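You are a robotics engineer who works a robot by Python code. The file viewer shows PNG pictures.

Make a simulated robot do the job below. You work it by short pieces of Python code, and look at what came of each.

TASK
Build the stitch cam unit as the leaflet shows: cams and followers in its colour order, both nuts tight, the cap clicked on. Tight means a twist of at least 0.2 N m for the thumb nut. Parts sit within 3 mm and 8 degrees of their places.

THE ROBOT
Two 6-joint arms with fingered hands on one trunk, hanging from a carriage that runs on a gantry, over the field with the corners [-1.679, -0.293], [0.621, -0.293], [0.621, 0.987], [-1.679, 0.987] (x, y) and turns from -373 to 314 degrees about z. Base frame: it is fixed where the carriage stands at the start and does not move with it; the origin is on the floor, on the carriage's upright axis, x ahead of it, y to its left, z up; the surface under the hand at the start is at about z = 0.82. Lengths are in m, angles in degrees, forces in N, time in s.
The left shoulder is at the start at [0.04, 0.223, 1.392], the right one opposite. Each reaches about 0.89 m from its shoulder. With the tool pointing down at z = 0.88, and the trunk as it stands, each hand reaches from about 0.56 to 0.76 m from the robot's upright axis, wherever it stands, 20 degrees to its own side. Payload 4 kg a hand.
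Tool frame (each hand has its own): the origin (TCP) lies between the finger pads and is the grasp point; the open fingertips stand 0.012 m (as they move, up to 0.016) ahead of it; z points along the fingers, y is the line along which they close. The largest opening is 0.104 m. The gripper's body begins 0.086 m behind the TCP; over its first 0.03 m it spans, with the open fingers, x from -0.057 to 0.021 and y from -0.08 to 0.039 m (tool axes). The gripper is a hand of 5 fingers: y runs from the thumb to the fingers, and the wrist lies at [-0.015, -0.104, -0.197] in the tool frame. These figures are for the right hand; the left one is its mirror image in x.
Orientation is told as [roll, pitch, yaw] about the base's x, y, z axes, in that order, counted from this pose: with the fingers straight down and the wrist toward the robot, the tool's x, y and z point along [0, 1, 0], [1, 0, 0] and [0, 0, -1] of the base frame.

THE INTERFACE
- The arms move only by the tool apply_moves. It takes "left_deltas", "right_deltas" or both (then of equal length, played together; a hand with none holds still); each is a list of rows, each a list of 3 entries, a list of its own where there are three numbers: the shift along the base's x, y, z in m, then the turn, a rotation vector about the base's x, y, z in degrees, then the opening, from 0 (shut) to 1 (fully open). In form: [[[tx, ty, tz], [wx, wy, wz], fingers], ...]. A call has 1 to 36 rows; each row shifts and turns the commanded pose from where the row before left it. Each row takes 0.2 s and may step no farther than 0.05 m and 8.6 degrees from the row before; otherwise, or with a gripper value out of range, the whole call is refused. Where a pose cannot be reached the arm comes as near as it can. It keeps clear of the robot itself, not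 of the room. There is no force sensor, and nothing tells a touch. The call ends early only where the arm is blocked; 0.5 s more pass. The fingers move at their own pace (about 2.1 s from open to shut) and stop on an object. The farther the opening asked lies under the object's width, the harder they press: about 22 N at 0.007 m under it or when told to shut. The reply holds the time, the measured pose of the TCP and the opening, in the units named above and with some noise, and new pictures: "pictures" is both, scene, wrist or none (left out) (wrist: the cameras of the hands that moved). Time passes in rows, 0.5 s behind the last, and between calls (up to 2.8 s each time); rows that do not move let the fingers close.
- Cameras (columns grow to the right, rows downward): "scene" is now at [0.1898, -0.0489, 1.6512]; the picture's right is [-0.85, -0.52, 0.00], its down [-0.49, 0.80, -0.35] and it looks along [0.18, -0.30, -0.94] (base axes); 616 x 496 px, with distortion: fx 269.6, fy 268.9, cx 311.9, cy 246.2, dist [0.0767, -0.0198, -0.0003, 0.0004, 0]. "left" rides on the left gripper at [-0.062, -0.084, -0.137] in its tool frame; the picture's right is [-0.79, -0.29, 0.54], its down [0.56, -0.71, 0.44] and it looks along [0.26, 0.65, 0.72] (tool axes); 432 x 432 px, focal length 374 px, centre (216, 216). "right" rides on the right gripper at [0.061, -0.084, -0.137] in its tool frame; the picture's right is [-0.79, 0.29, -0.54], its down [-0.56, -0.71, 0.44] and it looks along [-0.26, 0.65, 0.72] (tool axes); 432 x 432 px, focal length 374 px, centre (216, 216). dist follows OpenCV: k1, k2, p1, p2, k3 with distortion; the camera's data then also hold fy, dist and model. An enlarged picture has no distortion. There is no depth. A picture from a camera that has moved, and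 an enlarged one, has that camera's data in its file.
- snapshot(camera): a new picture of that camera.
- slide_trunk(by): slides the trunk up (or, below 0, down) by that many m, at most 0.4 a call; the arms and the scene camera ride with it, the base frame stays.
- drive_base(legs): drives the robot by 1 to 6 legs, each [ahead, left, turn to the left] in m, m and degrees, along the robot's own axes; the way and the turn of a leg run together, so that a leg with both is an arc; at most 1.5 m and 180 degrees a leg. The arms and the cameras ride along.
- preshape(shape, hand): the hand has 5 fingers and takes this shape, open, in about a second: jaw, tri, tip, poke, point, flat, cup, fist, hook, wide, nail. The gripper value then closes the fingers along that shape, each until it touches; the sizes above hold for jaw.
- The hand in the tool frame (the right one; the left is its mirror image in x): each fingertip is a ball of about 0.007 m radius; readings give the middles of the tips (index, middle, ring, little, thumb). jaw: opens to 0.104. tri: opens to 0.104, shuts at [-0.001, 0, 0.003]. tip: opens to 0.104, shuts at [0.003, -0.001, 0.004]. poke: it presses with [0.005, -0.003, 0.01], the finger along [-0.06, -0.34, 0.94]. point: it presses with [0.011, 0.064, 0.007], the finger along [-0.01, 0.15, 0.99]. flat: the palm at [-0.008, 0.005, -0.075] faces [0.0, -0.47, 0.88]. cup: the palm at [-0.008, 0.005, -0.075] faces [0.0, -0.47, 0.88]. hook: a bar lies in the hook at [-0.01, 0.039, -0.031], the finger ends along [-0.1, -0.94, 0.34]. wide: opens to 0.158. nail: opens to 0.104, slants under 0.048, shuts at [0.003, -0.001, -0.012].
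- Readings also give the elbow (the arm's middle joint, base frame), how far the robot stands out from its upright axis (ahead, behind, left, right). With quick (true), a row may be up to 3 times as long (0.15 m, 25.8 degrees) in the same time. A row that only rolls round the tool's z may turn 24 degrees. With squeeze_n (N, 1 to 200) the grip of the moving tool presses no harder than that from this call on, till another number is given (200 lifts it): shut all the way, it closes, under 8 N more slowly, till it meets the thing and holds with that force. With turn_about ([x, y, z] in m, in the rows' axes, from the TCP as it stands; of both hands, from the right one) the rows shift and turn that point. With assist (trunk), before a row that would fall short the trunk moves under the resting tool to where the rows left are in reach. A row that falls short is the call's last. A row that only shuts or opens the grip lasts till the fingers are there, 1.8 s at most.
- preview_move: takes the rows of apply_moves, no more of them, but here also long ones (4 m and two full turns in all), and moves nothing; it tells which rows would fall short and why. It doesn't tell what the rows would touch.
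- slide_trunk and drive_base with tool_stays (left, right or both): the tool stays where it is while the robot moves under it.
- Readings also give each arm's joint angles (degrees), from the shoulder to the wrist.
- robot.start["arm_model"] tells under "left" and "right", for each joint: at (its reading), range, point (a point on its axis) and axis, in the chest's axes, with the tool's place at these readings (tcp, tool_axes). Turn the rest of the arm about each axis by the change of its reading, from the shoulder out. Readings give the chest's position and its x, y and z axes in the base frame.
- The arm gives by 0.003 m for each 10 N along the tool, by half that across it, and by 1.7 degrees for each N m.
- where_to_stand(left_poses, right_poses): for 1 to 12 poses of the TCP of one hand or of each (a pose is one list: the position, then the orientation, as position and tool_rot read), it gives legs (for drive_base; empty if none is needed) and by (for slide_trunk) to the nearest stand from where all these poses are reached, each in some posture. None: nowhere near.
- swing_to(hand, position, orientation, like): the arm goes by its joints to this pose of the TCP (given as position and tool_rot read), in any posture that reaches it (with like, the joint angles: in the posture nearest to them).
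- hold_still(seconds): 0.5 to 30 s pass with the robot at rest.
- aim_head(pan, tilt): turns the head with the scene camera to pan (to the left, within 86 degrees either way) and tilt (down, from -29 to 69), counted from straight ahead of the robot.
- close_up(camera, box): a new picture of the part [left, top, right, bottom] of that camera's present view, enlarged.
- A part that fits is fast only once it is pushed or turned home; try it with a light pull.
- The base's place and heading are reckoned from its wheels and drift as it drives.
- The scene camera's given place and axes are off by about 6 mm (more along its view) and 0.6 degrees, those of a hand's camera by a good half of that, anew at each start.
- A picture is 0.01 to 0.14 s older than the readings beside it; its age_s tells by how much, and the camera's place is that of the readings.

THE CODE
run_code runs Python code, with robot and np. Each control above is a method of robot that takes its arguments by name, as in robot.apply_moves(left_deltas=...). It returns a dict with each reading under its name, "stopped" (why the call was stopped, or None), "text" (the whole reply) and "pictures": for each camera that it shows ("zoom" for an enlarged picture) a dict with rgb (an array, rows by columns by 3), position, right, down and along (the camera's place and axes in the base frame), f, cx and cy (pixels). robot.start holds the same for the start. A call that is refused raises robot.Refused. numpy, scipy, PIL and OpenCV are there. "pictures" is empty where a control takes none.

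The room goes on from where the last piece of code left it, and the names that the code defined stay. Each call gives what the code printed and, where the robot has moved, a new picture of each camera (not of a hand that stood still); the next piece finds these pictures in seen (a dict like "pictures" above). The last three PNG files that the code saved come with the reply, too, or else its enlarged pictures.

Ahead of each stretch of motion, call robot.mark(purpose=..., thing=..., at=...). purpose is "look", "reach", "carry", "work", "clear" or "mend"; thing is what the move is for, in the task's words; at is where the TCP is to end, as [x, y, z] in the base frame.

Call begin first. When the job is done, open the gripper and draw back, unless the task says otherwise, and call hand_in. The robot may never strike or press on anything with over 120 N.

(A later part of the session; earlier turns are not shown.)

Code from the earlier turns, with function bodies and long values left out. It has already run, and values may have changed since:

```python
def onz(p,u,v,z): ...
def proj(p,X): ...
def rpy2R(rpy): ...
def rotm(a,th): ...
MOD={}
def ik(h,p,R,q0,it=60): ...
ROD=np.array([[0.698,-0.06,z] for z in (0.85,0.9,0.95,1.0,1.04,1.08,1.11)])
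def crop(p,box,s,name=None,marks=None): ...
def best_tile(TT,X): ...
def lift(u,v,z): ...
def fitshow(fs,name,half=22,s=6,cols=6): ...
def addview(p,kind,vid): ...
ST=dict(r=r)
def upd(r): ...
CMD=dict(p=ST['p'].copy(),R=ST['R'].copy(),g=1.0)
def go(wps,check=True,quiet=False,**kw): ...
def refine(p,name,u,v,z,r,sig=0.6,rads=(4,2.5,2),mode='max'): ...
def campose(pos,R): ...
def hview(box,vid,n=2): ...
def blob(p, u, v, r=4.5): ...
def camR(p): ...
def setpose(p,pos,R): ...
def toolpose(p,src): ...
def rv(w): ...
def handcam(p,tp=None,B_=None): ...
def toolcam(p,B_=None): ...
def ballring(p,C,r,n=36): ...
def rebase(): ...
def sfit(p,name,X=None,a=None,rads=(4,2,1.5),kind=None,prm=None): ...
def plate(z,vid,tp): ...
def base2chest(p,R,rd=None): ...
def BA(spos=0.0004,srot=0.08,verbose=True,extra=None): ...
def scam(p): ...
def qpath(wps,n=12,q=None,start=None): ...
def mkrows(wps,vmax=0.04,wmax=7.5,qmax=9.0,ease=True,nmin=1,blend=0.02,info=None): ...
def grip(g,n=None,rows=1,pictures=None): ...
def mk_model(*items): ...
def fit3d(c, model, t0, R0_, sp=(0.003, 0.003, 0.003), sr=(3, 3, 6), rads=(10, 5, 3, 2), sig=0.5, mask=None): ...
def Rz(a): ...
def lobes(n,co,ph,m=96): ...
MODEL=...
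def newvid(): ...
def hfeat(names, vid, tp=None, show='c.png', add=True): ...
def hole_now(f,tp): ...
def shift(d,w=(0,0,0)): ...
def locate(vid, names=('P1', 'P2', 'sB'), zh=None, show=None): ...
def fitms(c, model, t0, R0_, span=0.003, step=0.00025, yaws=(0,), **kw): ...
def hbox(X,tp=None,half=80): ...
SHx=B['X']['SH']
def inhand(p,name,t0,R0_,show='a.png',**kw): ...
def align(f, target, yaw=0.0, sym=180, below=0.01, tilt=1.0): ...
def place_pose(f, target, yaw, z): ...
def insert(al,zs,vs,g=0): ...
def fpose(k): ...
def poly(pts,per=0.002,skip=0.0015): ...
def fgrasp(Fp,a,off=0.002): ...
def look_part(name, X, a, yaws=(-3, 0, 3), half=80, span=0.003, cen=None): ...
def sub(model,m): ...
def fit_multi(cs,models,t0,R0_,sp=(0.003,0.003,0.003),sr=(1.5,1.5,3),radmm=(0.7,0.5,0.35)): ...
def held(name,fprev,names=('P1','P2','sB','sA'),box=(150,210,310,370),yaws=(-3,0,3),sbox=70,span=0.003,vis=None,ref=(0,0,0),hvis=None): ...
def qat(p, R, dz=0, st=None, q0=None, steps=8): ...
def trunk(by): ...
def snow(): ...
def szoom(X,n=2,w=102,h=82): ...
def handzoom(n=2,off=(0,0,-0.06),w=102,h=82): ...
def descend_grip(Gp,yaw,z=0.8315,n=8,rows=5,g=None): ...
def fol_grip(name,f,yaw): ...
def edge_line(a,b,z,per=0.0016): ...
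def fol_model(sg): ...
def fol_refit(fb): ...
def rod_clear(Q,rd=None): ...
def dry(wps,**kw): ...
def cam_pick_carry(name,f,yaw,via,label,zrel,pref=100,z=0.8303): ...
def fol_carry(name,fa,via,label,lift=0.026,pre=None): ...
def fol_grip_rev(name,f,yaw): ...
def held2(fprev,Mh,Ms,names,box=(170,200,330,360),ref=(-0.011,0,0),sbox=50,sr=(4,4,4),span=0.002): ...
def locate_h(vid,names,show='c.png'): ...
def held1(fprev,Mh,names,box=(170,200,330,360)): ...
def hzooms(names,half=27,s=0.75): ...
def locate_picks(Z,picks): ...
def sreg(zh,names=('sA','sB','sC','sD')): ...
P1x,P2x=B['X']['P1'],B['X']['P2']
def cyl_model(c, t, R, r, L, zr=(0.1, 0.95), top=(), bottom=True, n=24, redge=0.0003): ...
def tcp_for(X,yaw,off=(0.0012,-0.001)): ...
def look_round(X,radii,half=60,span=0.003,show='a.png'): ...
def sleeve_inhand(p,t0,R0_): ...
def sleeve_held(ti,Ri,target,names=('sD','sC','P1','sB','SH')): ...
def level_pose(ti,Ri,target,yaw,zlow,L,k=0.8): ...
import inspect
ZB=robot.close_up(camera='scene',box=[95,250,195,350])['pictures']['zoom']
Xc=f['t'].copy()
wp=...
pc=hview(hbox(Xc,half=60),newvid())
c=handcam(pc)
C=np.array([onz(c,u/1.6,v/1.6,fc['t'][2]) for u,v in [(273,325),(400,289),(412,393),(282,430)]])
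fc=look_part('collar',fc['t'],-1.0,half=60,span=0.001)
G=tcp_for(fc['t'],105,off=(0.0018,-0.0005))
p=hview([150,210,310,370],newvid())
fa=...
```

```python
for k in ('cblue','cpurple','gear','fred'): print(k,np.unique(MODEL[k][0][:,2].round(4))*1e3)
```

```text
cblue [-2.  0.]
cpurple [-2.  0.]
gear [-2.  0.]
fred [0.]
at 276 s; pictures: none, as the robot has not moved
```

```python
pp,a=place_pose(fa,SHx,0,0.959); pp=pp+[0.0,0,0]; print(pp,a); p0=CMD['p'].copy()
robot.mark(purpose='carry',thing='collar',at=[pp[0],pp[1],0.923])
r=go([(p0+[0,0,0.026],None,0)],vmax=0.009,ease=False)
assert r['left_gripper_width']>0.011
w=[((0.29,-0.04,0.965),a,0),((0.24,-0.035,0.980),a,0),(np.r_[pp[:2],0.978],a,0),(pp,a,0)]
r=go(w,vmax=[0.04,0.04,0.03,0.012],qmax=6.5,blend=0.012)
fh=held('collar',fa,names=('P1','sB','sA'),sbox=50)
al=align(fh,SHx,yaw=0,below=0.0105)
```

```text
[ 0.1402 -0.0293  0.9608] 105.58082974479852
t=277.5 3 rows; at [ 0.3284 -0.0461  0.857 ] [-0.1, 0.2, 104.8] err mm [ 0.6 -0.7  0.7] w 0.0141 q [-28.7, 42.7, 0.0, 99.7, 79.5, -60.5, -86.4] chest [0.5514, 0.3435, 1.4638]
t=280.4 12 rows; at [ 0.1395 -0.0313  0.9621] [-0.2, 0.2, 105.3] err mm [-0.7 -2.   1.3] w 0.0142 q [3.5, 34.6, 0.0, 94.4, 69.9, -85.8, -71.8] chest [0.5514, 0.3434, 1.4638]
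collar in tool [2.43 3.17 2.15] change [-0.3 -0.2 -0.4  0.3 -3.1  0.1] inl 0.67
  P1 off mm [-0.85 -1.63] r 1.97 inl 1.00 
  sB off mm [-1.17 -1.44] r 3.45 inl 0.79 
  true-read mm [0.95 1.23 0.82] [-0.03 -0.09 -0.01] n 2 4 scene shift px [-0.5 -0.4] max res 0.8
  head camera: shift [ 0.57 -1.57] inl 0.76 rays miss by mm 0.04 crossing moves it [ 1.06 -0.8   1.8 ]
  joint fit moves it by [-0.02  0.03 -0.04] [ 0.16 -1.44  0.08] inl [0.67, 0.6]
  off mm [ 1.85 -1.73] yaw -0.1 tilt [-0.1  4.4] lower face z 0.9520
at 280 s; pictures: scene, left, a.png
```

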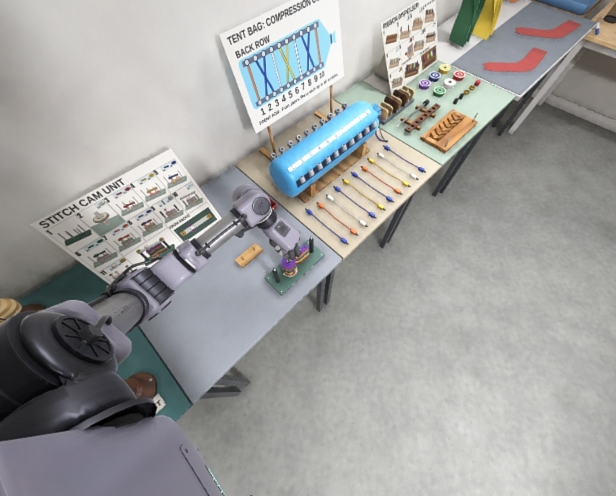

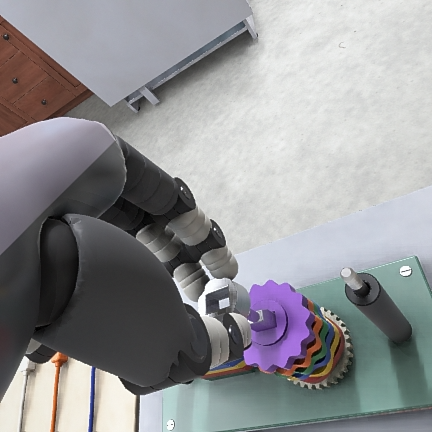

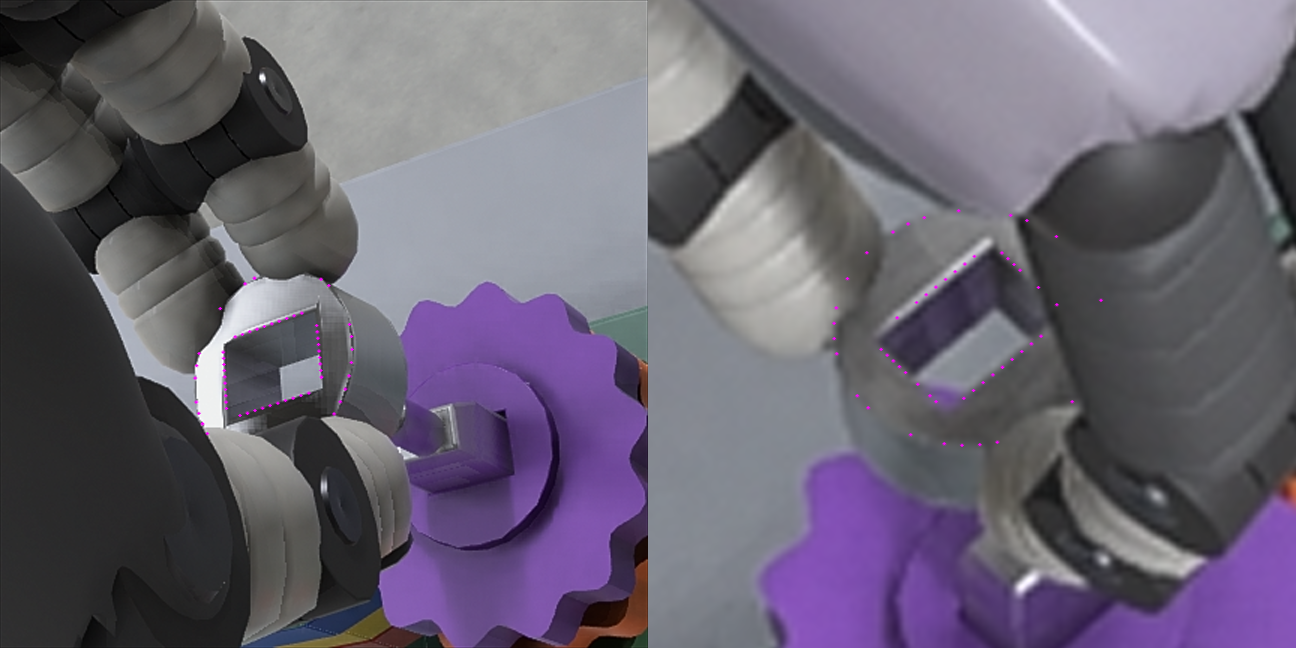

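```python
al=align(fh,SHx,yaw=0,below=0.0105,tilt=0.8)
dz=al[0][2]-al[2]; print(dz)
r=insert(al,[0.9262+dz],[0.007])
fh2=held('collar',fh,names=('P1','sB','sA'),sbox=50)
al=align(fh2,SHx,yaw=0,below=0.0105,tilt=0.6)
```

```text
off mm [ 1.85 -1.73] yaw -0.1 tilt [-0.   3.5] lower face z 0.9520
0.008642931312987878
t=281.9 5 rows; at [ 0.1392 -0.0285  0.9367] [3.2, -0.6, 105.9] err mm [ 0.2 -1.   1.9] w 0.0142 q [1.7, 32.9, 0.0, 92.3, 68.5, -80.5, -76.6] chest [0.5514, 0.3434, 1.4638]
collar in tool [2.03 2.35 0.83] change [-0.5  0.1 -0.4 -0.1  0.2 -0.8] inl 0.73
  P1 off mm [-0.82 -0.24] r 2.02 inl 0.90 
  sB off mm [-0.85 -0.18] r 3.37 inl 0.65 
  true-read mm [ 0.62  0.4  -0.39] [-0.03 -0.12 -0.03] n 2 4 scene shift px [-0.4 -0.6] max res 1.0
  head camera: shift [ 0.17 -0.76] inl 0.62 rays miss by mm 0.18 crossing moves it [ 0.46 -0.38  0.8 ]
  joint fit moves it by [-0.27  0.26 -0.54] [ 0.06 -0.12 -0.1 ] inl [0.69, 0.67]
  off mm [0.25 0.16] yaw -0.5 tilt [0.1 0.6] lower face z 0.9254
at 282 s; pictures: scene, left, a.png
```

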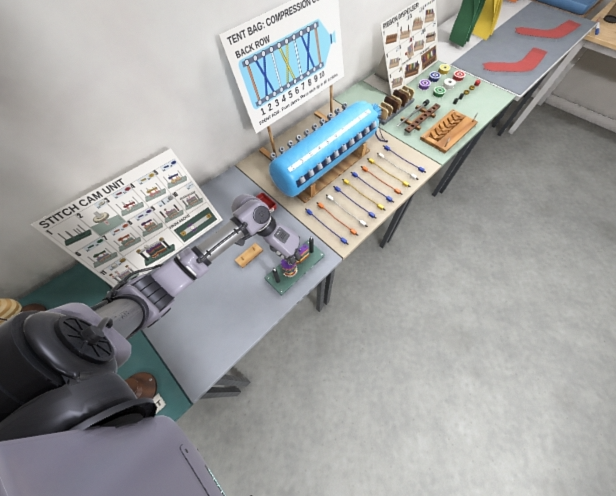

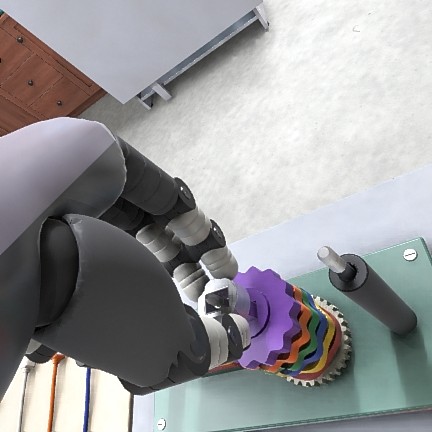

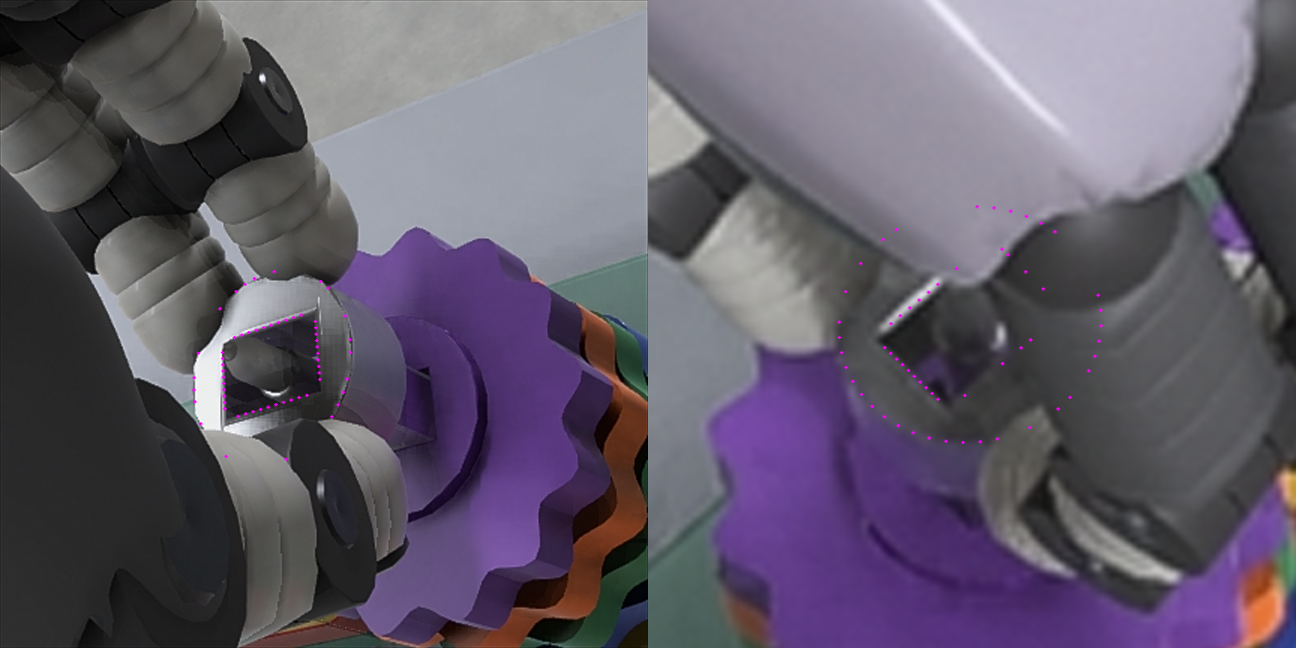

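```python
dz=al[0][2]-al[2]
r=insert(al,[0.9115+dz],[0.004])
fh3=held('collar',fh2,names=('P1','sB','sA'),sbox=50)
_=align(fh3,SHx,yaw=0,below=0.0105,tilt=1)
```

```text
t=283.0 4 rows; at [ 0.1405 -0.0297  0.9226] [3.8, -0.8, 106.3] err mm [ 1.6 -2.   1.7] w 0.0142 q [1.4, 31.9, 0.0, 90.2, 67.9, -78.7, -78.6] chest [0.5513, 0.3434, 1.4638]
collar in tool [2.17 2.45 0.93] change [-0.4  0.2 -0.3  0.1  0.3 -0.1] inl 0.61
  P1 off mm [ 0.26 -1.39] r 1.99 inl 0.77 
  sB off mm [ 0.4  -1.25] r 3.35 inl 0.67 
  true-read mm [-0.29  1.26  0.15] [-0.02 -0.    0.01] n 2 4 scene shift px [-0.3 -0.1] max res 0.6
  head camera: shift [ 0.33 -1.03] inl 0.55 rays miss by mm 0.18 crossing moves it [ 0.7  -0.52  1.11]
  joint fit moves it by [ 0.02  0.07 -0.1 ] [-0.41 -0.67 -0.53] inl [0.58, 0.49]
  off mm [ 0.9  -0.54] yaw -0.7 tilt [0.4 0.5] lower face z 0.9125
at 283 s; pictures: scene, left, a.png
```

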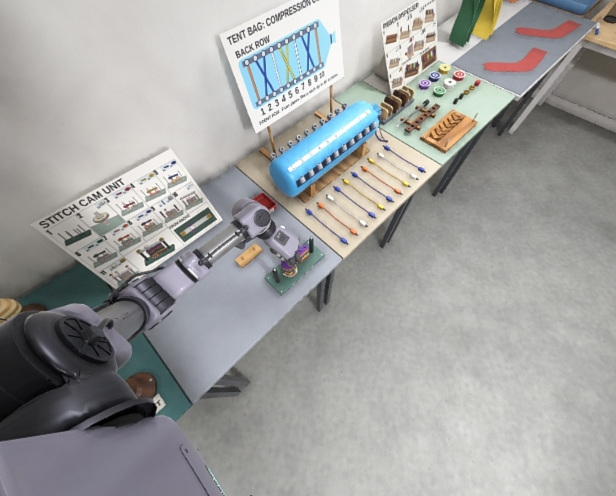

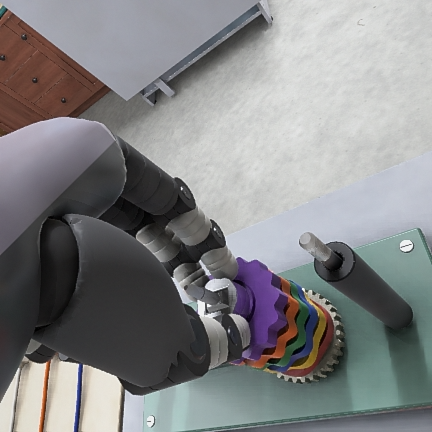

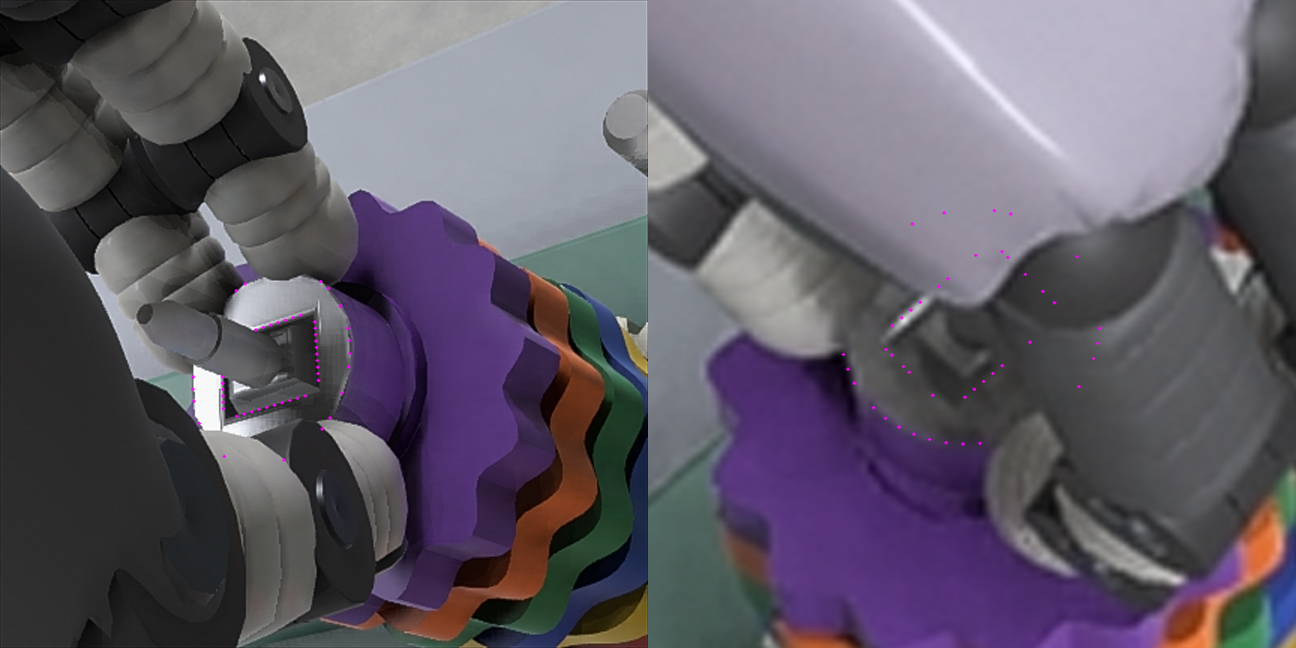

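```python
robot.mark(purpose="clear",thing="collar",at=[0.14,-0.03,0.98])
r=grip(0.33,rows=2)
pk=hview([150,210,310,370],newvid()); fk=inhand(pk,'collar',fh3['t'],fh3['R'],yaws=(-3,0,3),sp=(0.003,0.003,0.001),show='b.png')
c=scam(ZB); print(c['position'])
crop(ZB,[120,120,420,420],4,'a.png');
```

```text
t=284.6 w 0.0339 at [ 0.1407 -0.0299  0.9226] [3.8, -0.8, 106.3] tips [[-0.0078, 0.0241, 0.0041], [0.0101, 0.024, 0.0039], [-0.0001, -0.0253, 0.0035]] None
collar in tool: t [2.13 2.67 0.77] change [-0.74  0.68 -0.84  0.26 -0.53  0.72] sd [0.39 0.27 0.55 0.71 0.52 1.27] inl 0.64
[0.345  0.2988 1.7342]
at 285 s; pictures: scene, left, b.png, a.png
```

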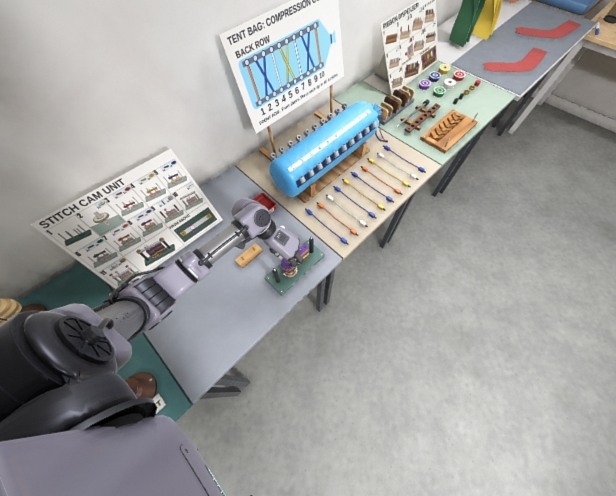

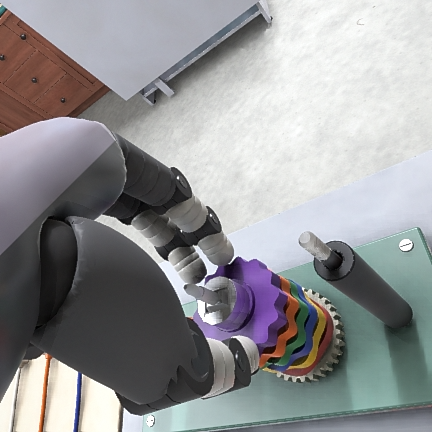

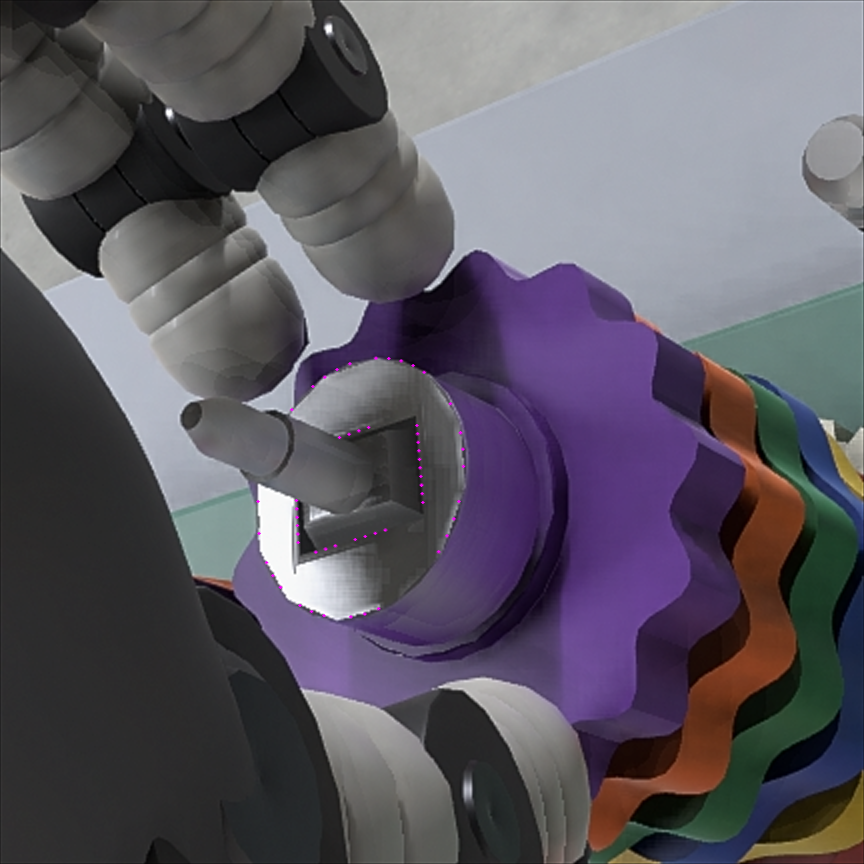

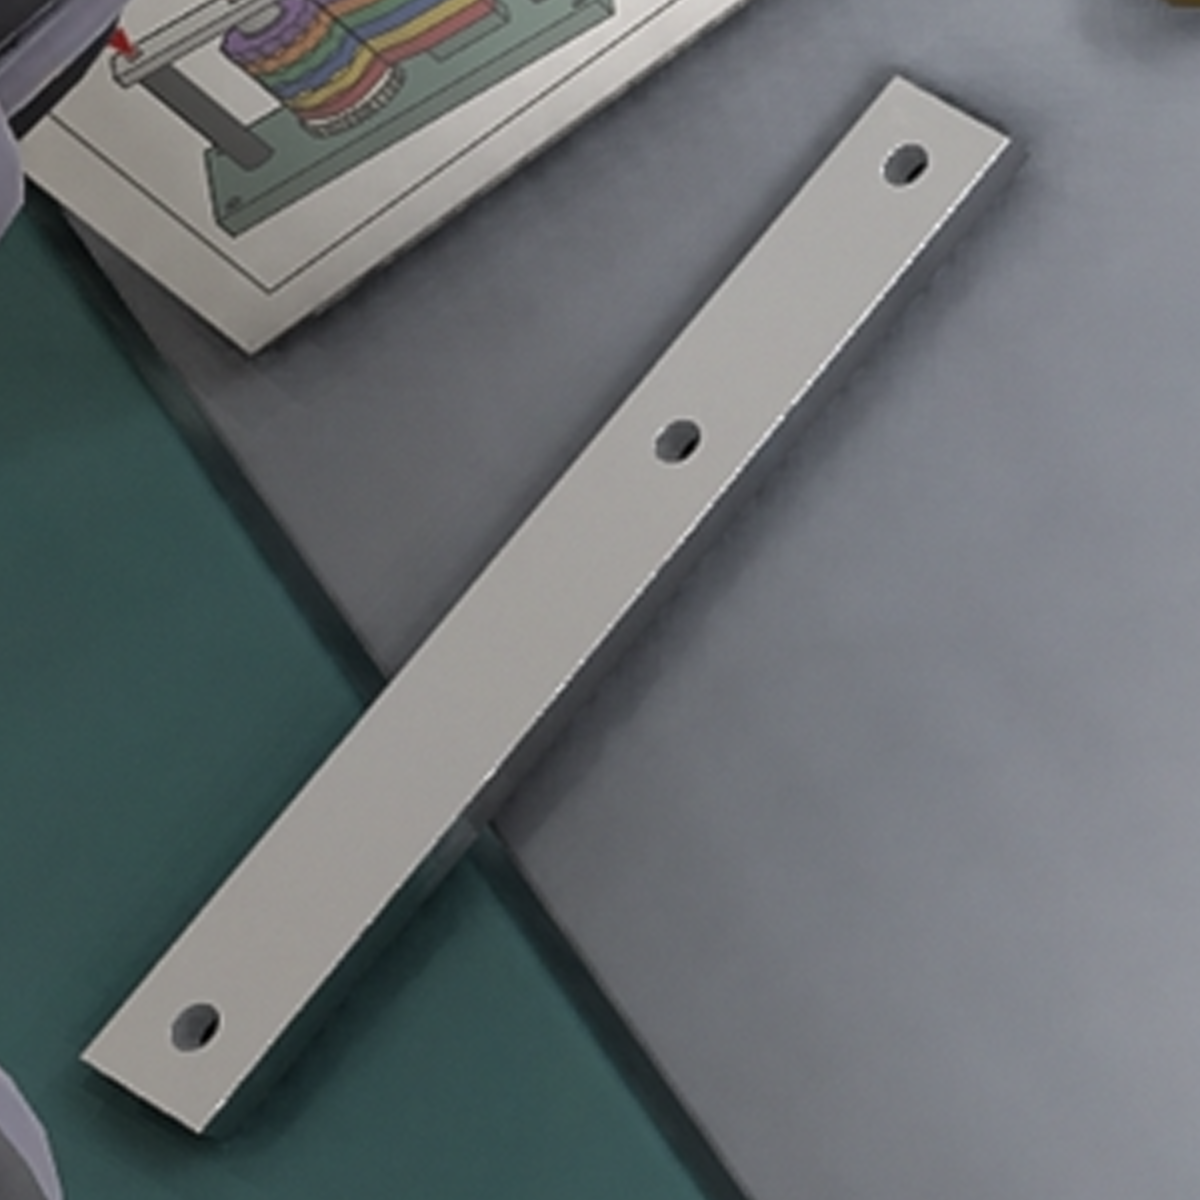

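```python
c=scam(ZB); zt=0.8287
def px(u,v): return 120+u/4,120+v/4
H=np.array([onz(c,*px(u,v),zt) for u,v in [(905,163),(677,441),(196,1027)]]); print(H, np.linalg.norm(H[1]-H[0]),np.linalg.norm(H[2]-H[0]))
Cn=np.array([onz(c,*px(u,v),zt) for u,v in [(896,74),(1010,138),(203,1133),(80,1057)]]); print(Cn)
for a,b in zip(Cn,np.roll(Cn,-1,0)): print(np.linalg.norm(b-a)*1e3, np.degrees(np.arctan2(*(b-a)[1::-1])))
BC=Cn.mean(0); print(BC)
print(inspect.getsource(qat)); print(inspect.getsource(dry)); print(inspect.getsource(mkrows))
for yw in (108,288):
    for z in (0.83,0.87,0.96):
        print(yw,z,qat([BC[0],BC[1],z],yw))
```

```text
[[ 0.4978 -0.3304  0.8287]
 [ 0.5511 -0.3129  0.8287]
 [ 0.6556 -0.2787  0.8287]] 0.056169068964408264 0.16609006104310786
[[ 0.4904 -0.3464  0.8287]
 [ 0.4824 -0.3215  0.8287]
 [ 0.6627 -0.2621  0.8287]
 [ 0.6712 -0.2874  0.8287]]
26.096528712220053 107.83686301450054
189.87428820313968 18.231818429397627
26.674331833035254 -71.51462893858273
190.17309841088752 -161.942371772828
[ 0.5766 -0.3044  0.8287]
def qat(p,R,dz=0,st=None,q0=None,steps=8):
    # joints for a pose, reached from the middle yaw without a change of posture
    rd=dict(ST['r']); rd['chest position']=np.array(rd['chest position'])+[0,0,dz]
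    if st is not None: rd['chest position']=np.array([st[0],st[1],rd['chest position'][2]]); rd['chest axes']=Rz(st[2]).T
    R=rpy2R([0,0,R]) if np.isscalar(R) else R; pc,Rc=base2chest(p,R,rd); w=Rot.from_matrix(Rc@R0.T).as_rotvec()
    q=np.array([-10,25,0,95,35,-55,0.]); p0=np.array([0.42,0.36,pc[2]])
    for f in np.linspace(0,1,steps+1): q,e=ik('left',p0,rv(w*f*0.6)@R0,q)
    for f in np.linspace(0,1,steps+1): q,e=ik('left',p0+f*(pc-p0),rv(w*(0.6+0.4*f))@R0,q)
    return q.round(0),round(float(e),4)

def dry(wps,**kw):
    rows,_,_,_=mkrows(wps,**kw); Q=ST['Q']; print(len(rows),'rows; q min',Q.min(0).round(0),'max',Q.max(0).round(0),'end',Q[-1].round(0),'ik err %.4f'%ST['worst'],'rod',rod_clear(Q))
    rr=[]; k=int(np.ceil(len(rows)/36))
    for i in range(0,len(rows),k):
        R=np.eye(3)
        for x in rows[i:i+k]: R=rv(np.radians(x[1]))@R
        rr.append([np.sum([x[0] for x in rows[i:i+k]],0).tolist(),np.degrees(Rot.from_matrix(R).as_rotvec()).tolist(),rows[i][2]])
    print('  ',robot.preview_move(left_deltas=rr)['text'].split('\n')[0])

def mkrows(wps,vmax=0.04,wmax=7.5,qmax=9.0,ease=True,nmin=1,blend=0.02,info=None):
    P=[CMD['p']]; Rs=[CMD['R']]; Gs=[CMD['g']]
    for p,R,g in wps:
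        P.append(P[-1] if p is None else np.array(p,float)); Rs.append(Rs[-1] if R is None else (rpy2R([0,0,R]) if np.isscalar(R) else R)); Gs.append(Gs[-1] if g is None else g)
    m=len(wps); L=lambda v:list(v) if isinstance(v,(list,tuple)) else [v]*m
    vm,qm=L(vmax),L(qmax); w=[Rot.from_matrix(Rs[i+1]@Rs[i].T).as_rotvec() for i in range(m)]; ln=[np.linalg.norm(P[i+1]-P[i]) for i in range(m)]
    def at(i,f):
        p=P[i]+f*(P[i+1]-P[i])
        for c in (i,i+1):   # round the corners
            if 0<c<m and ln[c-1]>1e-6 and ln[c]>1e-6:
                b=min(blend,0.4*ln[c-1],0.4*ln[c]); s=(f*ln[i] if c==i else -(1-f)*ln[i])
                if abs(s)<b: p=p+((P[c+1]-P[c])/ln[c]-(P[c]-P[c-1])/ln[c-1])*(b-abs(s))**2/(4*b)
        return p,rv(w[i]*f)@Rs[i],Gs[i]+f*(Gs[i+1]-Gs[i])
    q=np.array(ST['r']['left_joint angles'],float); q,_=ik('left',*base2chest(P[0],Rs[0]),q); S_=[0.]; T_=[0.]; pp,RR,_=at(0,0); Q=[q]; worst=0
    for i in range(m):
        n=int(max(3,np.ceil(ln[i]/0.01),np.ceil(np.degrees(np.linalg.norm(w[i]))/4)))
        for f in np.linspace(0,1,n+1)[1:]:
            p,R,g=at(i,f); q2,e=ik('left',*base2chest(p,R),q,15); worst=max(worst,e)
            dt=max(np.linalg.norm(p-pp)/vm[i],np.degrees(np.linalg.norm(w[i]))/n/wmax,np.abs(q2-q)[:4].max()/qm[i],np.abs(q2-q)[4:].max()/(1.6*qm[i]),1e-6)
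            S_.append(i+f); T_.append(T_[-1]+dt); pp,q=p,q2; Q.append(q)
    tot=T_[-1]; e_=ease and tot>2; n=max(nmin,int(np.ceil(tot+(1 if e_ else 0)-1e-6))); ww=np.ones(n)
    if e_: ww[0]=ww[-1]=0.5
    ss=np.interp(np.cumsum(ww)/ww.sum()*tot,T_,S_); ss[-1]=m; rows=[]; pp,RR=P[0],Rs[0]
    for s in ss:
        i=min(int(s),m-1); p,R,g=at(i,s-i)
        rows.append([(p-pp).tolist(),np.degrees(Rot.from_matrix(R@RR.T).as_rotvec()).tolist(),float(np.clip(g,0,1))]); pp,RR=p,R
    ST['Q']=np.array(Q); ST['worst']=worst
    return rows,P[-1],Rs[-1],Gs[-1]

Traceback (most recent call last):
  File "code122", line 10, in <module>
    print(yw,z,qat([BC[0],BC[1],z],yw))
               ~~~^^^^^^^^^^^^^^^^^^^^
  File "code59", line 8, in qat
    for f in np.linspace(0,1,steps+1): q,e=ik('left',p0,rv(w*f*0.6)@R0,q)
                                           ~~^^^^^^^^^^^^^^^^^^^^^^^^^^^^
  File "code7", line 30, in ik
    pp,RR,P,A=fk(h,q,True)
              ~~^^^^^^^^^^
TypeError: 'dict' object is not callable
at 285 s; pictures: none, as the robot has not moved
```

```python
import linecache
def fk(h,q,full=False):
    m=MOD[h]; R=np.eye(3); t=np.zeros(3); P=[];A=[]
    for i in range(7):
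        P.append(R@m['pt'][i]+t); A.append(R@m['ax'][i])
        if i==2: continue
        Ri=rotm(m['ax'][i],np.radians(q[i]-m['at'][i])); ti=m['pt'][i]-Ri@m['pt'][i]
        t=R@ti+t; R=R@Ri
    p=R@m['tcp']+t; Rt=R@m['R']
    return (p,Rt,np.array(P),np.array(A)) if full else (p,Rt)
# was it ever redefined later?
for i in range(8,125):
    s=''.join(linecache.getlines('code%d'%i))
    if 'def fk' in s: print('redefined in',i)
print(base2chest(ST['p'],ST['R'])[0], fk('left',ST['r']['left_joint angles'])[0])
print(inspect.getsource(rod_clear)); print(MOD['left']['rng'])
for yw in (108,288):
    for z in (0.83,0.87,0.96):
        print(yw,z,qat([BC[0],BC[1],z],yw))
```

```text
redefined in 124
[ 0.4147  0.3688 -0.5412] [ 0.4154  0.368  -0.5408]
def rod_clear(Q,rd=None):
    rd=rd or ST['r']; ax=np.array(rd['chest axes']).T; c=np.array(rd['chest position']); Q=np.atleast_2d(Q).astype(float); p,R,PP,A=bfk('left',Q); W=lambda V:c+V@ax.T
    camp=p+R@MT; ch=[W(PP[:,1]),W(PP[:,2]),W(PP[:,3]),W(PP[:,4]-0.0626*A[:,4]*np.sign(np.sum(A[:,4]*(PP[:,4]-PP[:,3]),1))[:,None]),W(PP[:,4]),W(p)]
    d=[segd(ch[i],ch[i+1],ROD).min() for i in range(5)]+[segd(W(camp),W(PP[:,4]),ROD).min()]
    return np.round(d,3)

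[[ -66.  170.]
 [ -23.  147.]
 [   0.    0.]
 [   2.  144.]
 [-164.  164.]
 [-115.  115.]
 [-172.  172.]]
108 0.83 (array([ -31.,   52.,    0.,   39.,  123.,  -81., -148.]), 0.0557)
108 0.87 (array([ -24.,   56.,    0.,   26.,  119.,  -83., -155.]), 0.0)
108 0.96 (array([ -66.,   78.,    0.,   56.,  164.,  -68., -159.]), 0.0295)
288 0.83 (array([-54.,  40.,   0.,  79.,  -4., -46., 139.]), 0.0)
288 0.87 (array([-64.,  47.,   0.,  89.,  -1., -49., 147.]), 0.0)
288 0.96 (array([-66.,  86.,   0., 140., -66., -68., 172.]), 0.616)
at 285 s; pictures: none, as the robot has not moved
```

```python
def rdst(st,dz=0):
    rd=dict(ST['r']); rd['chest position']=np.array([st[0],st[1],rd['chest position'][2]+dz]); rd['chest axes']=Rz(st[2]).T; return rd
print(ROD if np.size(ROD)<20 else (ROD[0],ROD[-1]), ST['r']['stands out'] if 'stands out' in ST['r'] else [k for k in ST['r']])
for st in [(0.5513,0.3434,180),(0.5513,0.3434,200),(0.5513,0.3434,215),(0.55,0.38,210),(0.50,0.38,220),(0.45,0.36,225)]:
    print(st)
    for nm,p_,yw in [('bar',[BC[0],BC[1],0.83],288),('barup',[BC[0],BC[1],0.88],288),('place',[0.11,-0.027,0.925],90),('placeup',[0.11,-0.027,0.97],90),('cap',[0.039,-0.18,0.83],120),('n1',[0.436,-0.33,0.83],200),('n2',[0.174,-0.307,0.83],150)]:
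        q,e=qat(p_,yw,st=st); print('   ',nm,q,e,rod_clear(q,rdst(st)))
```

```text
(array([ 0.698, -0.06 ,  0.85 ]), array([ 0.698, -0.06 ,  1.11 ])) [0.531, 0.094, 0.523, 0.598]
(0.5513, 0.3434, 180)
    bar [-55.  39.   0.  79.  -4. -46. 140.] 0.0 [0.18  0.104 0.085 0.135 0.193 0.193]
    barup [-66.  50.   0.  91.  -1. -49. 151.] 0.0191 [0.25  0.175 0.129 0.15  0.208 0.208]
    place [ 16.  26.   0.  74.  62. -96. -94.] 0.0 [0.308 0.309 0.4   0.606 0.585 0.527]
    placeup [ 15.  30.   0.  84.  66. -99. -87.] 0.0 [0.301 0.302 0.399 0.609 0.593 0.531]
    cap [  36.   29.    0.   26.   65.  -78. -106.] 0.1059 [0.386 0.409 0.46  0.611 0.609 0.537]
    n1 [-46.  50.   0.  73.  67.   1.  -1.] 0.0143 [0.203 0.176 0.177 0.26  0.288 0.274]
    n2 [ 22.  42.   0.  25.  90. -64. -97.] 0.0912 [0.334 0.34  0.377 0.515 0.515 0.456]
(0.5513, 0.3434, 200)
    bar [-28.  34.   0.  78.  -8. -55. 108.] 0.0 [0.111 0.018 0.016 0.162 0.198 0.198]
    barup [-36.  42.   0.  91.  -2. -62. 112.] 0.0 [0.157 0.071 0.054 0.159 0.198 0.198]
    place [  43.    1.    0.   39.   35.  -96. -112.] 0.0 [0.354 0.378 0.445 0.61  0.592 0.532]
    placeup [  39.    2.    0.   54.   37. -105. -105.] 0.0 [0.339 0.357 0.433 0.609 0.587 0.528]
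    cap [  58.   10.    0.    2.   42.  -69. -111.] 0.1231 [0.38  0.423 0.45  0.566 0.566 0.494]
    n1 [-12.  43.   0.  67.  71. -28. -34.] 0.0 [0.107 0.099 0.118 0.291 0.296 0.275]
    n2 [ 40.  24.   0.  25.  59. -67. -93.] 0.0986 [0.298 0.304 0.344 0.492 0.492 0.433]
(0.5513, 0.3434, 215)
    bar [ -7.  22.   0.  71. -17. -56.  86.] 0.0 [0.107 0.04  0.039 0.186 0.199 0.199]
    barup [-11.  26.   0.  84. -12. -65.  85.] 0.0 [0.117 0.029 0.026 0.188 0.199 0.199]
    place [  62.  -12.    0.    2.   27.  -81. -120.] 0.044 [0.376 0.42  0.45  0.567 0.549 0.488]
    placeup [  49.  -13.    0.   37.   24. -100. -111.] 0.0197 [0.347 0.371 0.433 0.585 0.566 0.503]
    cap [ 47.  -2.   0.  29.  28. -78. -96.] 0.1657 [0.309 0.319 0.367 0.513 0.513 0.444]
    n1 [ 13.  28.   0.  56.  56. -43. -46.] 0.0 [0.076 0.072 0.107 0.298 0.298 0.279]
    n2 [ 57.  10.   0.   2.  44. -58. -97.] 0.1142 [0.317 0.328 0.34  0.447 0.447 0.39 ]
(0.55, 0.38, 210)
    bar [ -9.  29.   0.  67. -11. -53.  90.] 0.0 [0.108 0.035 0.033 0.18  0.199 0.199]
    barup [-14.  34.   0.  81.  -5. -62.  90.] 0.0 [0.122 0.021 0.014 0.184 0.202 0.202]
    place [  62.   -5.    0.    2.   29.  -83. -123.] 0.0386 [0.393 0.433 0.46  0.57  0.548 0.49 ]
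    placeup [  49.   -5.    0.   38.   29. -102. -113.] 0.0154 [0.36  0.378 0.438 0.587 0.566 0.505]
    cap [ 43.   3.   0.  38.  33. -82. -97.] 0.1599 [0.315 0.321 0.372 0.519 0.519 0.453]
    n1 [ 15.  34.   0.  46.  67. -41. -54.] 0.0 [0.108 0.102 0.122 0.296 0.296 0.276]
    n2 [ 49.  16.   0.  17.  49. -66. -95.] 0.1367 [0.3   0.303 0.326 0.451 0.451 0.395]
(0.5, 0.38, 220)
    bar [ -1.  24.   0.  63. -14. -49.  79.] 0.0 [0.127 0.072 0.072 0.195 0.201 0.201]
    barup [ -6.  28.   0.  77.  -9. -59.  78.] 0.0 [0.132 0.056 0.055 0.193 0.197 0.197]
    place [  44.  -13.    0.   38.   22.  -98. -118.] 0.0296 [0.367 0.382 0.435 0.569 0.562 0.492]
    placeup [  65.  -12.    0.    2.   26.  -87. -123.] 0.0156 [0.411 0.454 0.483 0.592 0.568 0.51 ]
    cap [  55.   -3.    0.   12.   30.  -72. -104.] 0.1718 [0.364 0.379 0.407 0.52  0.52  0.453]
    n1 [ 27.  28.   0.  35.  64. -45. -66.] 0.0 [0.146 0.138 0.149 0.297 0.297 0.278]
    n2 [ 54.  10.   0.  11.  42. -65. -97.] 0.1331 [0.321 0.325 0.34  0.447 0.447 0.391]
(0.45, 0.36, 225)
    bar [ -4.  24.   0.  66. -14. -48.  76.] 0.0 [0.137 0.082 0.081 0.191 0.195 0.195]
    barup [ -8.  28.   0.  79.  -9. -57.  74.] 0.0 [0.137 0.066 0.065 0.195 0.197 0.197]
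    place [  55.  -16.    0.   12.   22.  -88. -125.] 0.0699 [0.407 0.444 0.484 0.604 0.586 0.526]
    placeup [  45.  -17.    0.   40.   20. -105. -119.] 0.0 [0.391 0.415 0.474 0.61  0.591 0.529]
    cap [  41.   -6.    0.   37.   26.  -82. -100.] 0.1341 [0.343 0.35  0.396 0.527 0.527 0.461]
    n1 [ 21.  27.   0.  45.  62. -48. -64.] 0.0 [0.134 0.128 0.142 0.295 0.295 0.275]
    n2 [  57.    7.    0.    2.   42.  -62. -103.] 0.1076 [0.351 0.359 0.368 0.459 0.459 0.403]
at 285 s; pictures: none, as the robot has not moved
```

```python
import itertools,time
res=[]; t0=time.time()
for x,y,h,dz in itertools.product((0.35,0.45,0.55),(0.25,0.3434,0.42,0.48),(170,180,190,200),(0,)):
    st=(x,y,h); o=[]
    for z in (0.83,0.88):
        q,e=qat([BC[0],BC[1],z],288,st=st,dz=dz,steps=5); o.append((q,e,rod_clear(q,rdst(st,dz)).min()))
    if max(a[1] for a in o)<1e-3: print(st,o[0][0],o[1][0],o[0][2],o[1][2])
print(time.time()-t0)
```

```text
(0.35, 0.3434, 200) [-52.  42.   0.  69. -15. -29. 134.] [-66.  52.   0.  81. -13. -34. 146.] 0.085 0.112
(0.35, 0.42, 190) [-49.  41.   0.  44. -17. -12. 143.] [-65.  49.   0.  60. -15. -17. 155.] 0.106 0.118
(0.35, 0.42, 200) [-40.  44.   0.  53.  -1. -21. 116.] [-55.  54.   0.  68.  -1. -26. 130.] 0.097 0.111
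(0.35, 0.48, 190) [-26.  43.   0.  21.  40.  -7.  74.] [-52.  49.   0.  46.   9. -11. 124.] 0.181 0.126
(0.35, 0.48, 200) [-20.  45.   0.  31.  21. -15.  82.] [-41.  53.   0.  53.  17. -22. 104.] 0.152 0.119
(0.45, 0.25, 200) [-49.  31.   0.  89. -19. -51. 124.] [-59.  40.   0. 101. -14. -57. 130.] 0.054 0.092
(0.45, 0.3434, 200) [-42.  40.   0.  77.  -8. -44. 120.] [-54.  50.   0.  90.  -3. -49. 129.] 0.049 0.089
(0.45, 0.42, 190) [-46.  44.   0.  60.  -0. -30. 126.] [-61.  54.   0.  74.   2. -33. 140.] 0.078 0.11
(0.45, 0.42, 200) [-32.  43.   0.  62.   1. -36. 108.] [-45.  53.   0.  77.   6. -41. 118.] 0.057 0.082
(0.45, 0.48, 170) [-34.  38.   0.  14.  64.  -5.  68.] [-61.  40.   0.  41.  -3.  -6. 152.] 0.192 0.125
(0.45, 0.48, 180) [-40.  41.   0.  34.  13. -13. 116.] [-59.  48.   0.  54.   8. -18. 137.] 0.121 0.114
(0.45, 0.48, 190) [-32.  45.   0.  42.  13. -22. 106.] [-50.  53.   0.  60.  14. -27. 122.] 0.105 0.1
(0.45, 0.48, 200) [-17.  43.   0.  44.  10. -29.  92.] [-32.  52.   0.  62.  15. -37. 102.] 0.101 0.086
(0.55, 0.25, 190) [-47.  29.   0.  92. -15. -60. 127.] [-55.  37.   0. 104. -10. -66. 132.] 0.073 0.102
(0.55, 0.25, 200) [-35.  25.   0.  90. -18. -62. 112.] [-41.  31.   0. 102. -13. -69. 113.] 0.04 0.062
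(0.55, 0.3434, 190) [-43.  39.   0.  80.  -4. -51. 125.] [-54.  49.   0.  93.   1. -56. 134.] 0.058 0.098
(0.55, 0.3434, 200) [-28.  34.   0.  79.  -8. -55. 108.] [-36.  42.   0.  91.  -2. -62. 112.] 0.015 0.054
(0.55, 0.42, 180) [-48.  44.   0.  64.   5. -36. 132.] [-63.  53.   0.  77.   7. -39. 145.] 0.079 0.109
(0.55, 0.42, 190) [-35.  43.   0.  65.   4. -43. 116.] [-48.  53.   0.  79.   9. -47. 126.] 0.042 0.084
(0.55, 0.42, 200) [-18.  38.   0.  63.  -1. -47. 100.] [-27.  46.   0.  78.   6. -55. 105.] 0.028 0.045
(0.55, 0.48, 170) [-44.  41.   0.  39.  17. -19. 123.] [-63.  47.   0.  57.  15. -23. 140.] 0.108 0.107
(0.55, 0.48, 180) [-37.  44.   0.  46.  15. -28. 115.] [-54.  53.   0.  63.  17. -32. 130.] 0.078 0.098
(0.55, 0.48, 190) [-22.  44.   0.  48.  11. -35. 103.] [-37.  53.   0.  65.  16. -41. 113.] 0.07 0.078
(0.55, 0.48, 200) [ -5.  39.   0.  44.   3. -39.  89.] [-16.  46.   0.  62.  10. -49.  94.] 0.074 0.053
8.325512647628784
at 285 s; pictures: none, as the robot has not moved
```

```python
def okq(q): return q[0]>-63 and -6<q[1]<76 and q[3]>14 and abs(q[4])<160 and abs(q[5])<112 and abs(q[6])<168
def yawrange(p,st,dz=0,step=10,full=False):
    rd=rdst(st,dz); y0=st[2]; q,e=qat(p,y0,st=st,dz=dz,steps=4)
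    if e>1e-3 or not okq(q): return None
    out=[]; QQ={y0:q}
    for sg in (-1,1):
        qq=q.copy(); y=y0
        while abs(y-y0)<220:
            q2,e=ik('left',*base2chest(p,rpy2R([0,0,y+sg*step]),rd),qq,20)
            if e>1e-3 or np.abs(q2-qq).max()>3.2*step or not okq(q2): break
            qq=q2; y+=sg*step; QQ[y]=q2
        out.append(y)
    return (out,QQ) if full else out
P1n=np.r_[P1x[:2],0.942]; P2n=np.r_[P2x[:2],0.942]
for st,dz in [((0.5513,0.3434,180),0),((0.5513,0.3434,180),-0.06),((0.45,0.3434,180),0),((0.45,0.28,180),0),((0.5,0.25,180),0),((0.45,0.22,180),0),((0.5,0.3,190),0),((0.5,0.2,180),0),((0.45,0.28,180),-0.06)]:
    print(st,dz,'P1',yawrange(P1n,st,dz),'P2',yawrange(P2n,st,dz),'cap',yawrange([0.039,-0.18,0.83],st,dz),'n1',yawrange([0.436,-0.33,0.83],st,dz),'n2',yawrange([0.174,-0.307,0.83],st,dz))
```

```text
(0.5513, 0.3434, 180) 0 P1 [70, 300] P2 [80, 320] cap [170, 260] n1 [160, 190] n2 [180, 290]
(0.5513, 0.3434, 180) -0.06 P1 [70, 280] P2 [70, 310] cap [150, 290] n1 [140, 190] n2 [160, 320]
(0.45, 0.3434, 180) 0 P1 [50, 300] P2 [70, 310] cap [130, 310] n1 [180, 200] n2 [160, 190]
(0.45, 0.28, 180) 0 P1 [60, 210] P2 [70, 220] cap [100, 330] n1 [130, 190] n2 [120, 360]
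(0.5, 0.25, 180) 0 P1 [70, 190] P2 [70, 200] cap [120, 300] n1 [-40, 180] n2 [120, 350]
(0.45, 0.22, 180) 0 P1 None P2 [70, 180] cap [70, 340] n1 [-40, 180] n2 [40, 360]
(0.5, 0.3, 190) 0 P1 [80, 200] P2 [50, 190] cap [150, 270] n1 [120, 190] n2 [160, 310]
(0.5, 0.2, 180) 0 P1 None P2 None cap [100, 310] n1 [-40, 180] n2 [80, 360]
(0.45, 0.28, 180) -0.06 P1 [60, 210] P2 [80, 210] cap [40, 360] n1 None n2 [180, 360]
at 285 s; pictures: none, as the robot has not moved
```

```python
def pathq(pts,st,q0,dz=0,n=8):
    rd=rdst(st,dz); Q=[]; q=np.array(q0,float); worst=0
    for (a,ya),(b,yb) in zip(pts[:-1],pts[1:]):
        for f in np.linspace(0,1,n+1):
            q,e=ik('left',*base2chest(np.array(a)+f*(np.array(b)-a),rpy2R([0,0,ya+f*(yb-ya)]),rd),q,25); worst=max(worst,e); Q.append(q)
    Q=np.array(Q); return Q,worst,rod_clear(Q,rd)
st0=(0.5513,0.3434,180)
pts=[((0.14,-0.03,0.98),106),((0.25,-0.12,0.98),200),((0.40,-0.22,0.90),270),((0.50,-0.28,0.87),288),((BC[0],BC[1],0.862),288),((BC[0],BC[1],0.83),288)]
for st in [st0,(0.5513,0.38,180),(0.52,0.38,180),(0.5513,0.40,176),(0.52,0.40,178),(0.50,0.42,180),(0.55,0.44,174),(0.52,0.44,178)]:
    q0,_=qat(pts[0][0],pts[0][1],st=st); Q,w,rc=pathq(pts,st,q0); print(st,'min',Q.min(0).round(0),'max',Q.max(0).round(0),'err %.4f'%w,rc,'end',Q[-1].round(0))
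    print('      P1',yawrange(P1n,st),'P2',yawrange(P2n,st),'cap',yawrange([0.039,-0.18,0.83],st),'n1',yawrange([0.436,-0.33,0.83],st),'n2',yawrange([0.174,-0.307,0.83],st))
```

```text
(0.5513, 0.3434, 180) min [-63.  38.   0.  79. -11. -84. -68.] max [  2.  56.   0. 118.  74. -33. 146.] err 0.0000 [0.163 0.106 0.089 0.139 0.198 0.198] end [-55.  39.   0.  79.  -4. -46. 140.]
      P1 [70, 300] P2 [80, 320] cap [170, 260] n1 [160, 190] n2 [180, 290]
(0.5513, 0.38, 180) min [-61.  42.   0.  72. -10. -83. -73.] max [  3.  68.   0. 112.  80. -23. 144.] err 0.0000 [0.173 0.096 0.082 0.139 0.198 0.198] end [-52.  42.   0.  72.  -0. -41. 137.]
      P1 [70, 300] P2 [90, 320] cap None n1 None n2 None
(0.52, 0.38, 180) min [-66.  41.   0.  71. -39. -77. -71.] max [ -5.  87.   0. 113.  84. -10. 148.] err 0.0721 [0.182 0.104 0.087 0.139 0.198 0.198] end [-55.  41.   0.  71.  -3. -37. 140.]
      P1 [60, 300] P2 [70, 340] cap [170, 270] n1 None n2 None
(0.5513, 0.4, 176) min [-66.  42.   0.  67. -50. -74. -75.] max [ -5.  88.   0. 106.  94.   3. 163.] err 0.1316 [0.181 0.104 0.087 0.139 0.198 0.198] end [-54.  42.   0.  67.   1. -36. 140.]
      P1 [56, 296] P2 [86, 326] cap None n1 None n2 None
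(0.52, 0.4, 178) min [ -66.   54.    0.    2.   89. -115. -172.] max [ -9. 115.   0. 109. 164.  -2. -24.] err 0.8600 [0.28  0.28  0.349 0.447 0.407 0.402] end [-66.  92.   0.   2. 164. -55. -24.]
      P1 [58, 298] P2 [68, 348] cap [178, 268] n1 None n2 None
(0.5, 0.42, 180) min [ -66.   55.    0.    2.   90. -115. -172.] max [ -9. 120.   0. 107. 164.  -2. -56.] err 0.9062 [0.283 0.283 0.351 0.457 0.457 0.404] end [ -66.   99.    0.    2.  164. -115. -172.]
      P1 [60, 300] P2 [70, 350] cap [180, 260] n1 None n2 None
(0.55, 0.44, 174) min [ -66.   59.    0.    2.   97. -115. -172.] max [ -8. 118.   0.  94. 164.  -2. -19.] err 0.8843 [0.303 0.303 0.367 0.457 0.393 0.412] end [-66.  92.   0.   2. 164. -51. -22.]
      P1 [54, 294] P2 [104, 324] cap None n1 None n2 None
(0.52, 0.44, 178) min [ -66.   56.    0.    2.   93. -115. -172.] max [ -7. 114.   0. 100. 164.  -2. -20.] err 0.7885 [0.291 0.291 0.356 0.457 0.383 0.402] end [-66.  91.   0.   3. 164. -48. -22.]
      P1 [58, 298] P2 [88, 338] cap None n1 None n2 None
at 285 s; pictures: none, as the robot has not moved
```

```python
def chain(q,rd=None):
    rd=rd or ST['r']; ax=np.array(rd['chest axes']).T; c=np.array(rd['chest position']); p,R,PP,A=fk('left',np.array(q,float),True); return c+PP@ax.T, A@ax.T
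PPb,Ab=chain([-55,39,0,79,-4,-46,140]); print(PPb)
top=ROD[1]; a,b=PPb[3],PPb[4]; s=np.dot(top-a,b-a)/np.linalg.norm(b-a); print('along forearm',s,'of',np.linalg.norm(b-a),'vec',top-(a+s*(b-a)/np.linalg.norm(b-a)))
PPn,An=chain(ST['r']['left_joint angles']); cs=snow(); a,b=PPn[3],PPn[4]; d=(b-a)/np.linalg.norm(b-a)
z=robot.close_up(camera='scene',box=[70,190,290,370])['pictures']['zoom']; cz=scam(z); mk=[]
for s_ in np.arange(-0.06,0.3,0.02):
    X=a+s_*d; v=X-cz['position']; n=np.cross(v,d); n/=np.linalg.norm(n)
    for rr in (-0.06,-0.05,-0.04,0,0.04,0.05,0.06): mk.append(X+rr*n)
crop(cz,[0,0,616,496],2,'a.png',marks=proj(cz,np.array(mk)));
```

```text
[[ 0.5131  0.1906  1.4638]
 [ 0.5138  0.12    1.4638]
 [ 0.5802  0.0558  1.4178]
 [ 0.7178 -0.0943  1.2856]
 [ 0.6968 -0.1252  1.1892]
 [ 0.5694 -0.1976  1.0263]
 [ 0.5805 -0.2286  0.9822]]
along forearm 0.35327274448025964 of 0.10334919746442237 vec [ 0.0522  0.1398 -0.0562]
at 285 s; pictures: a.png
```

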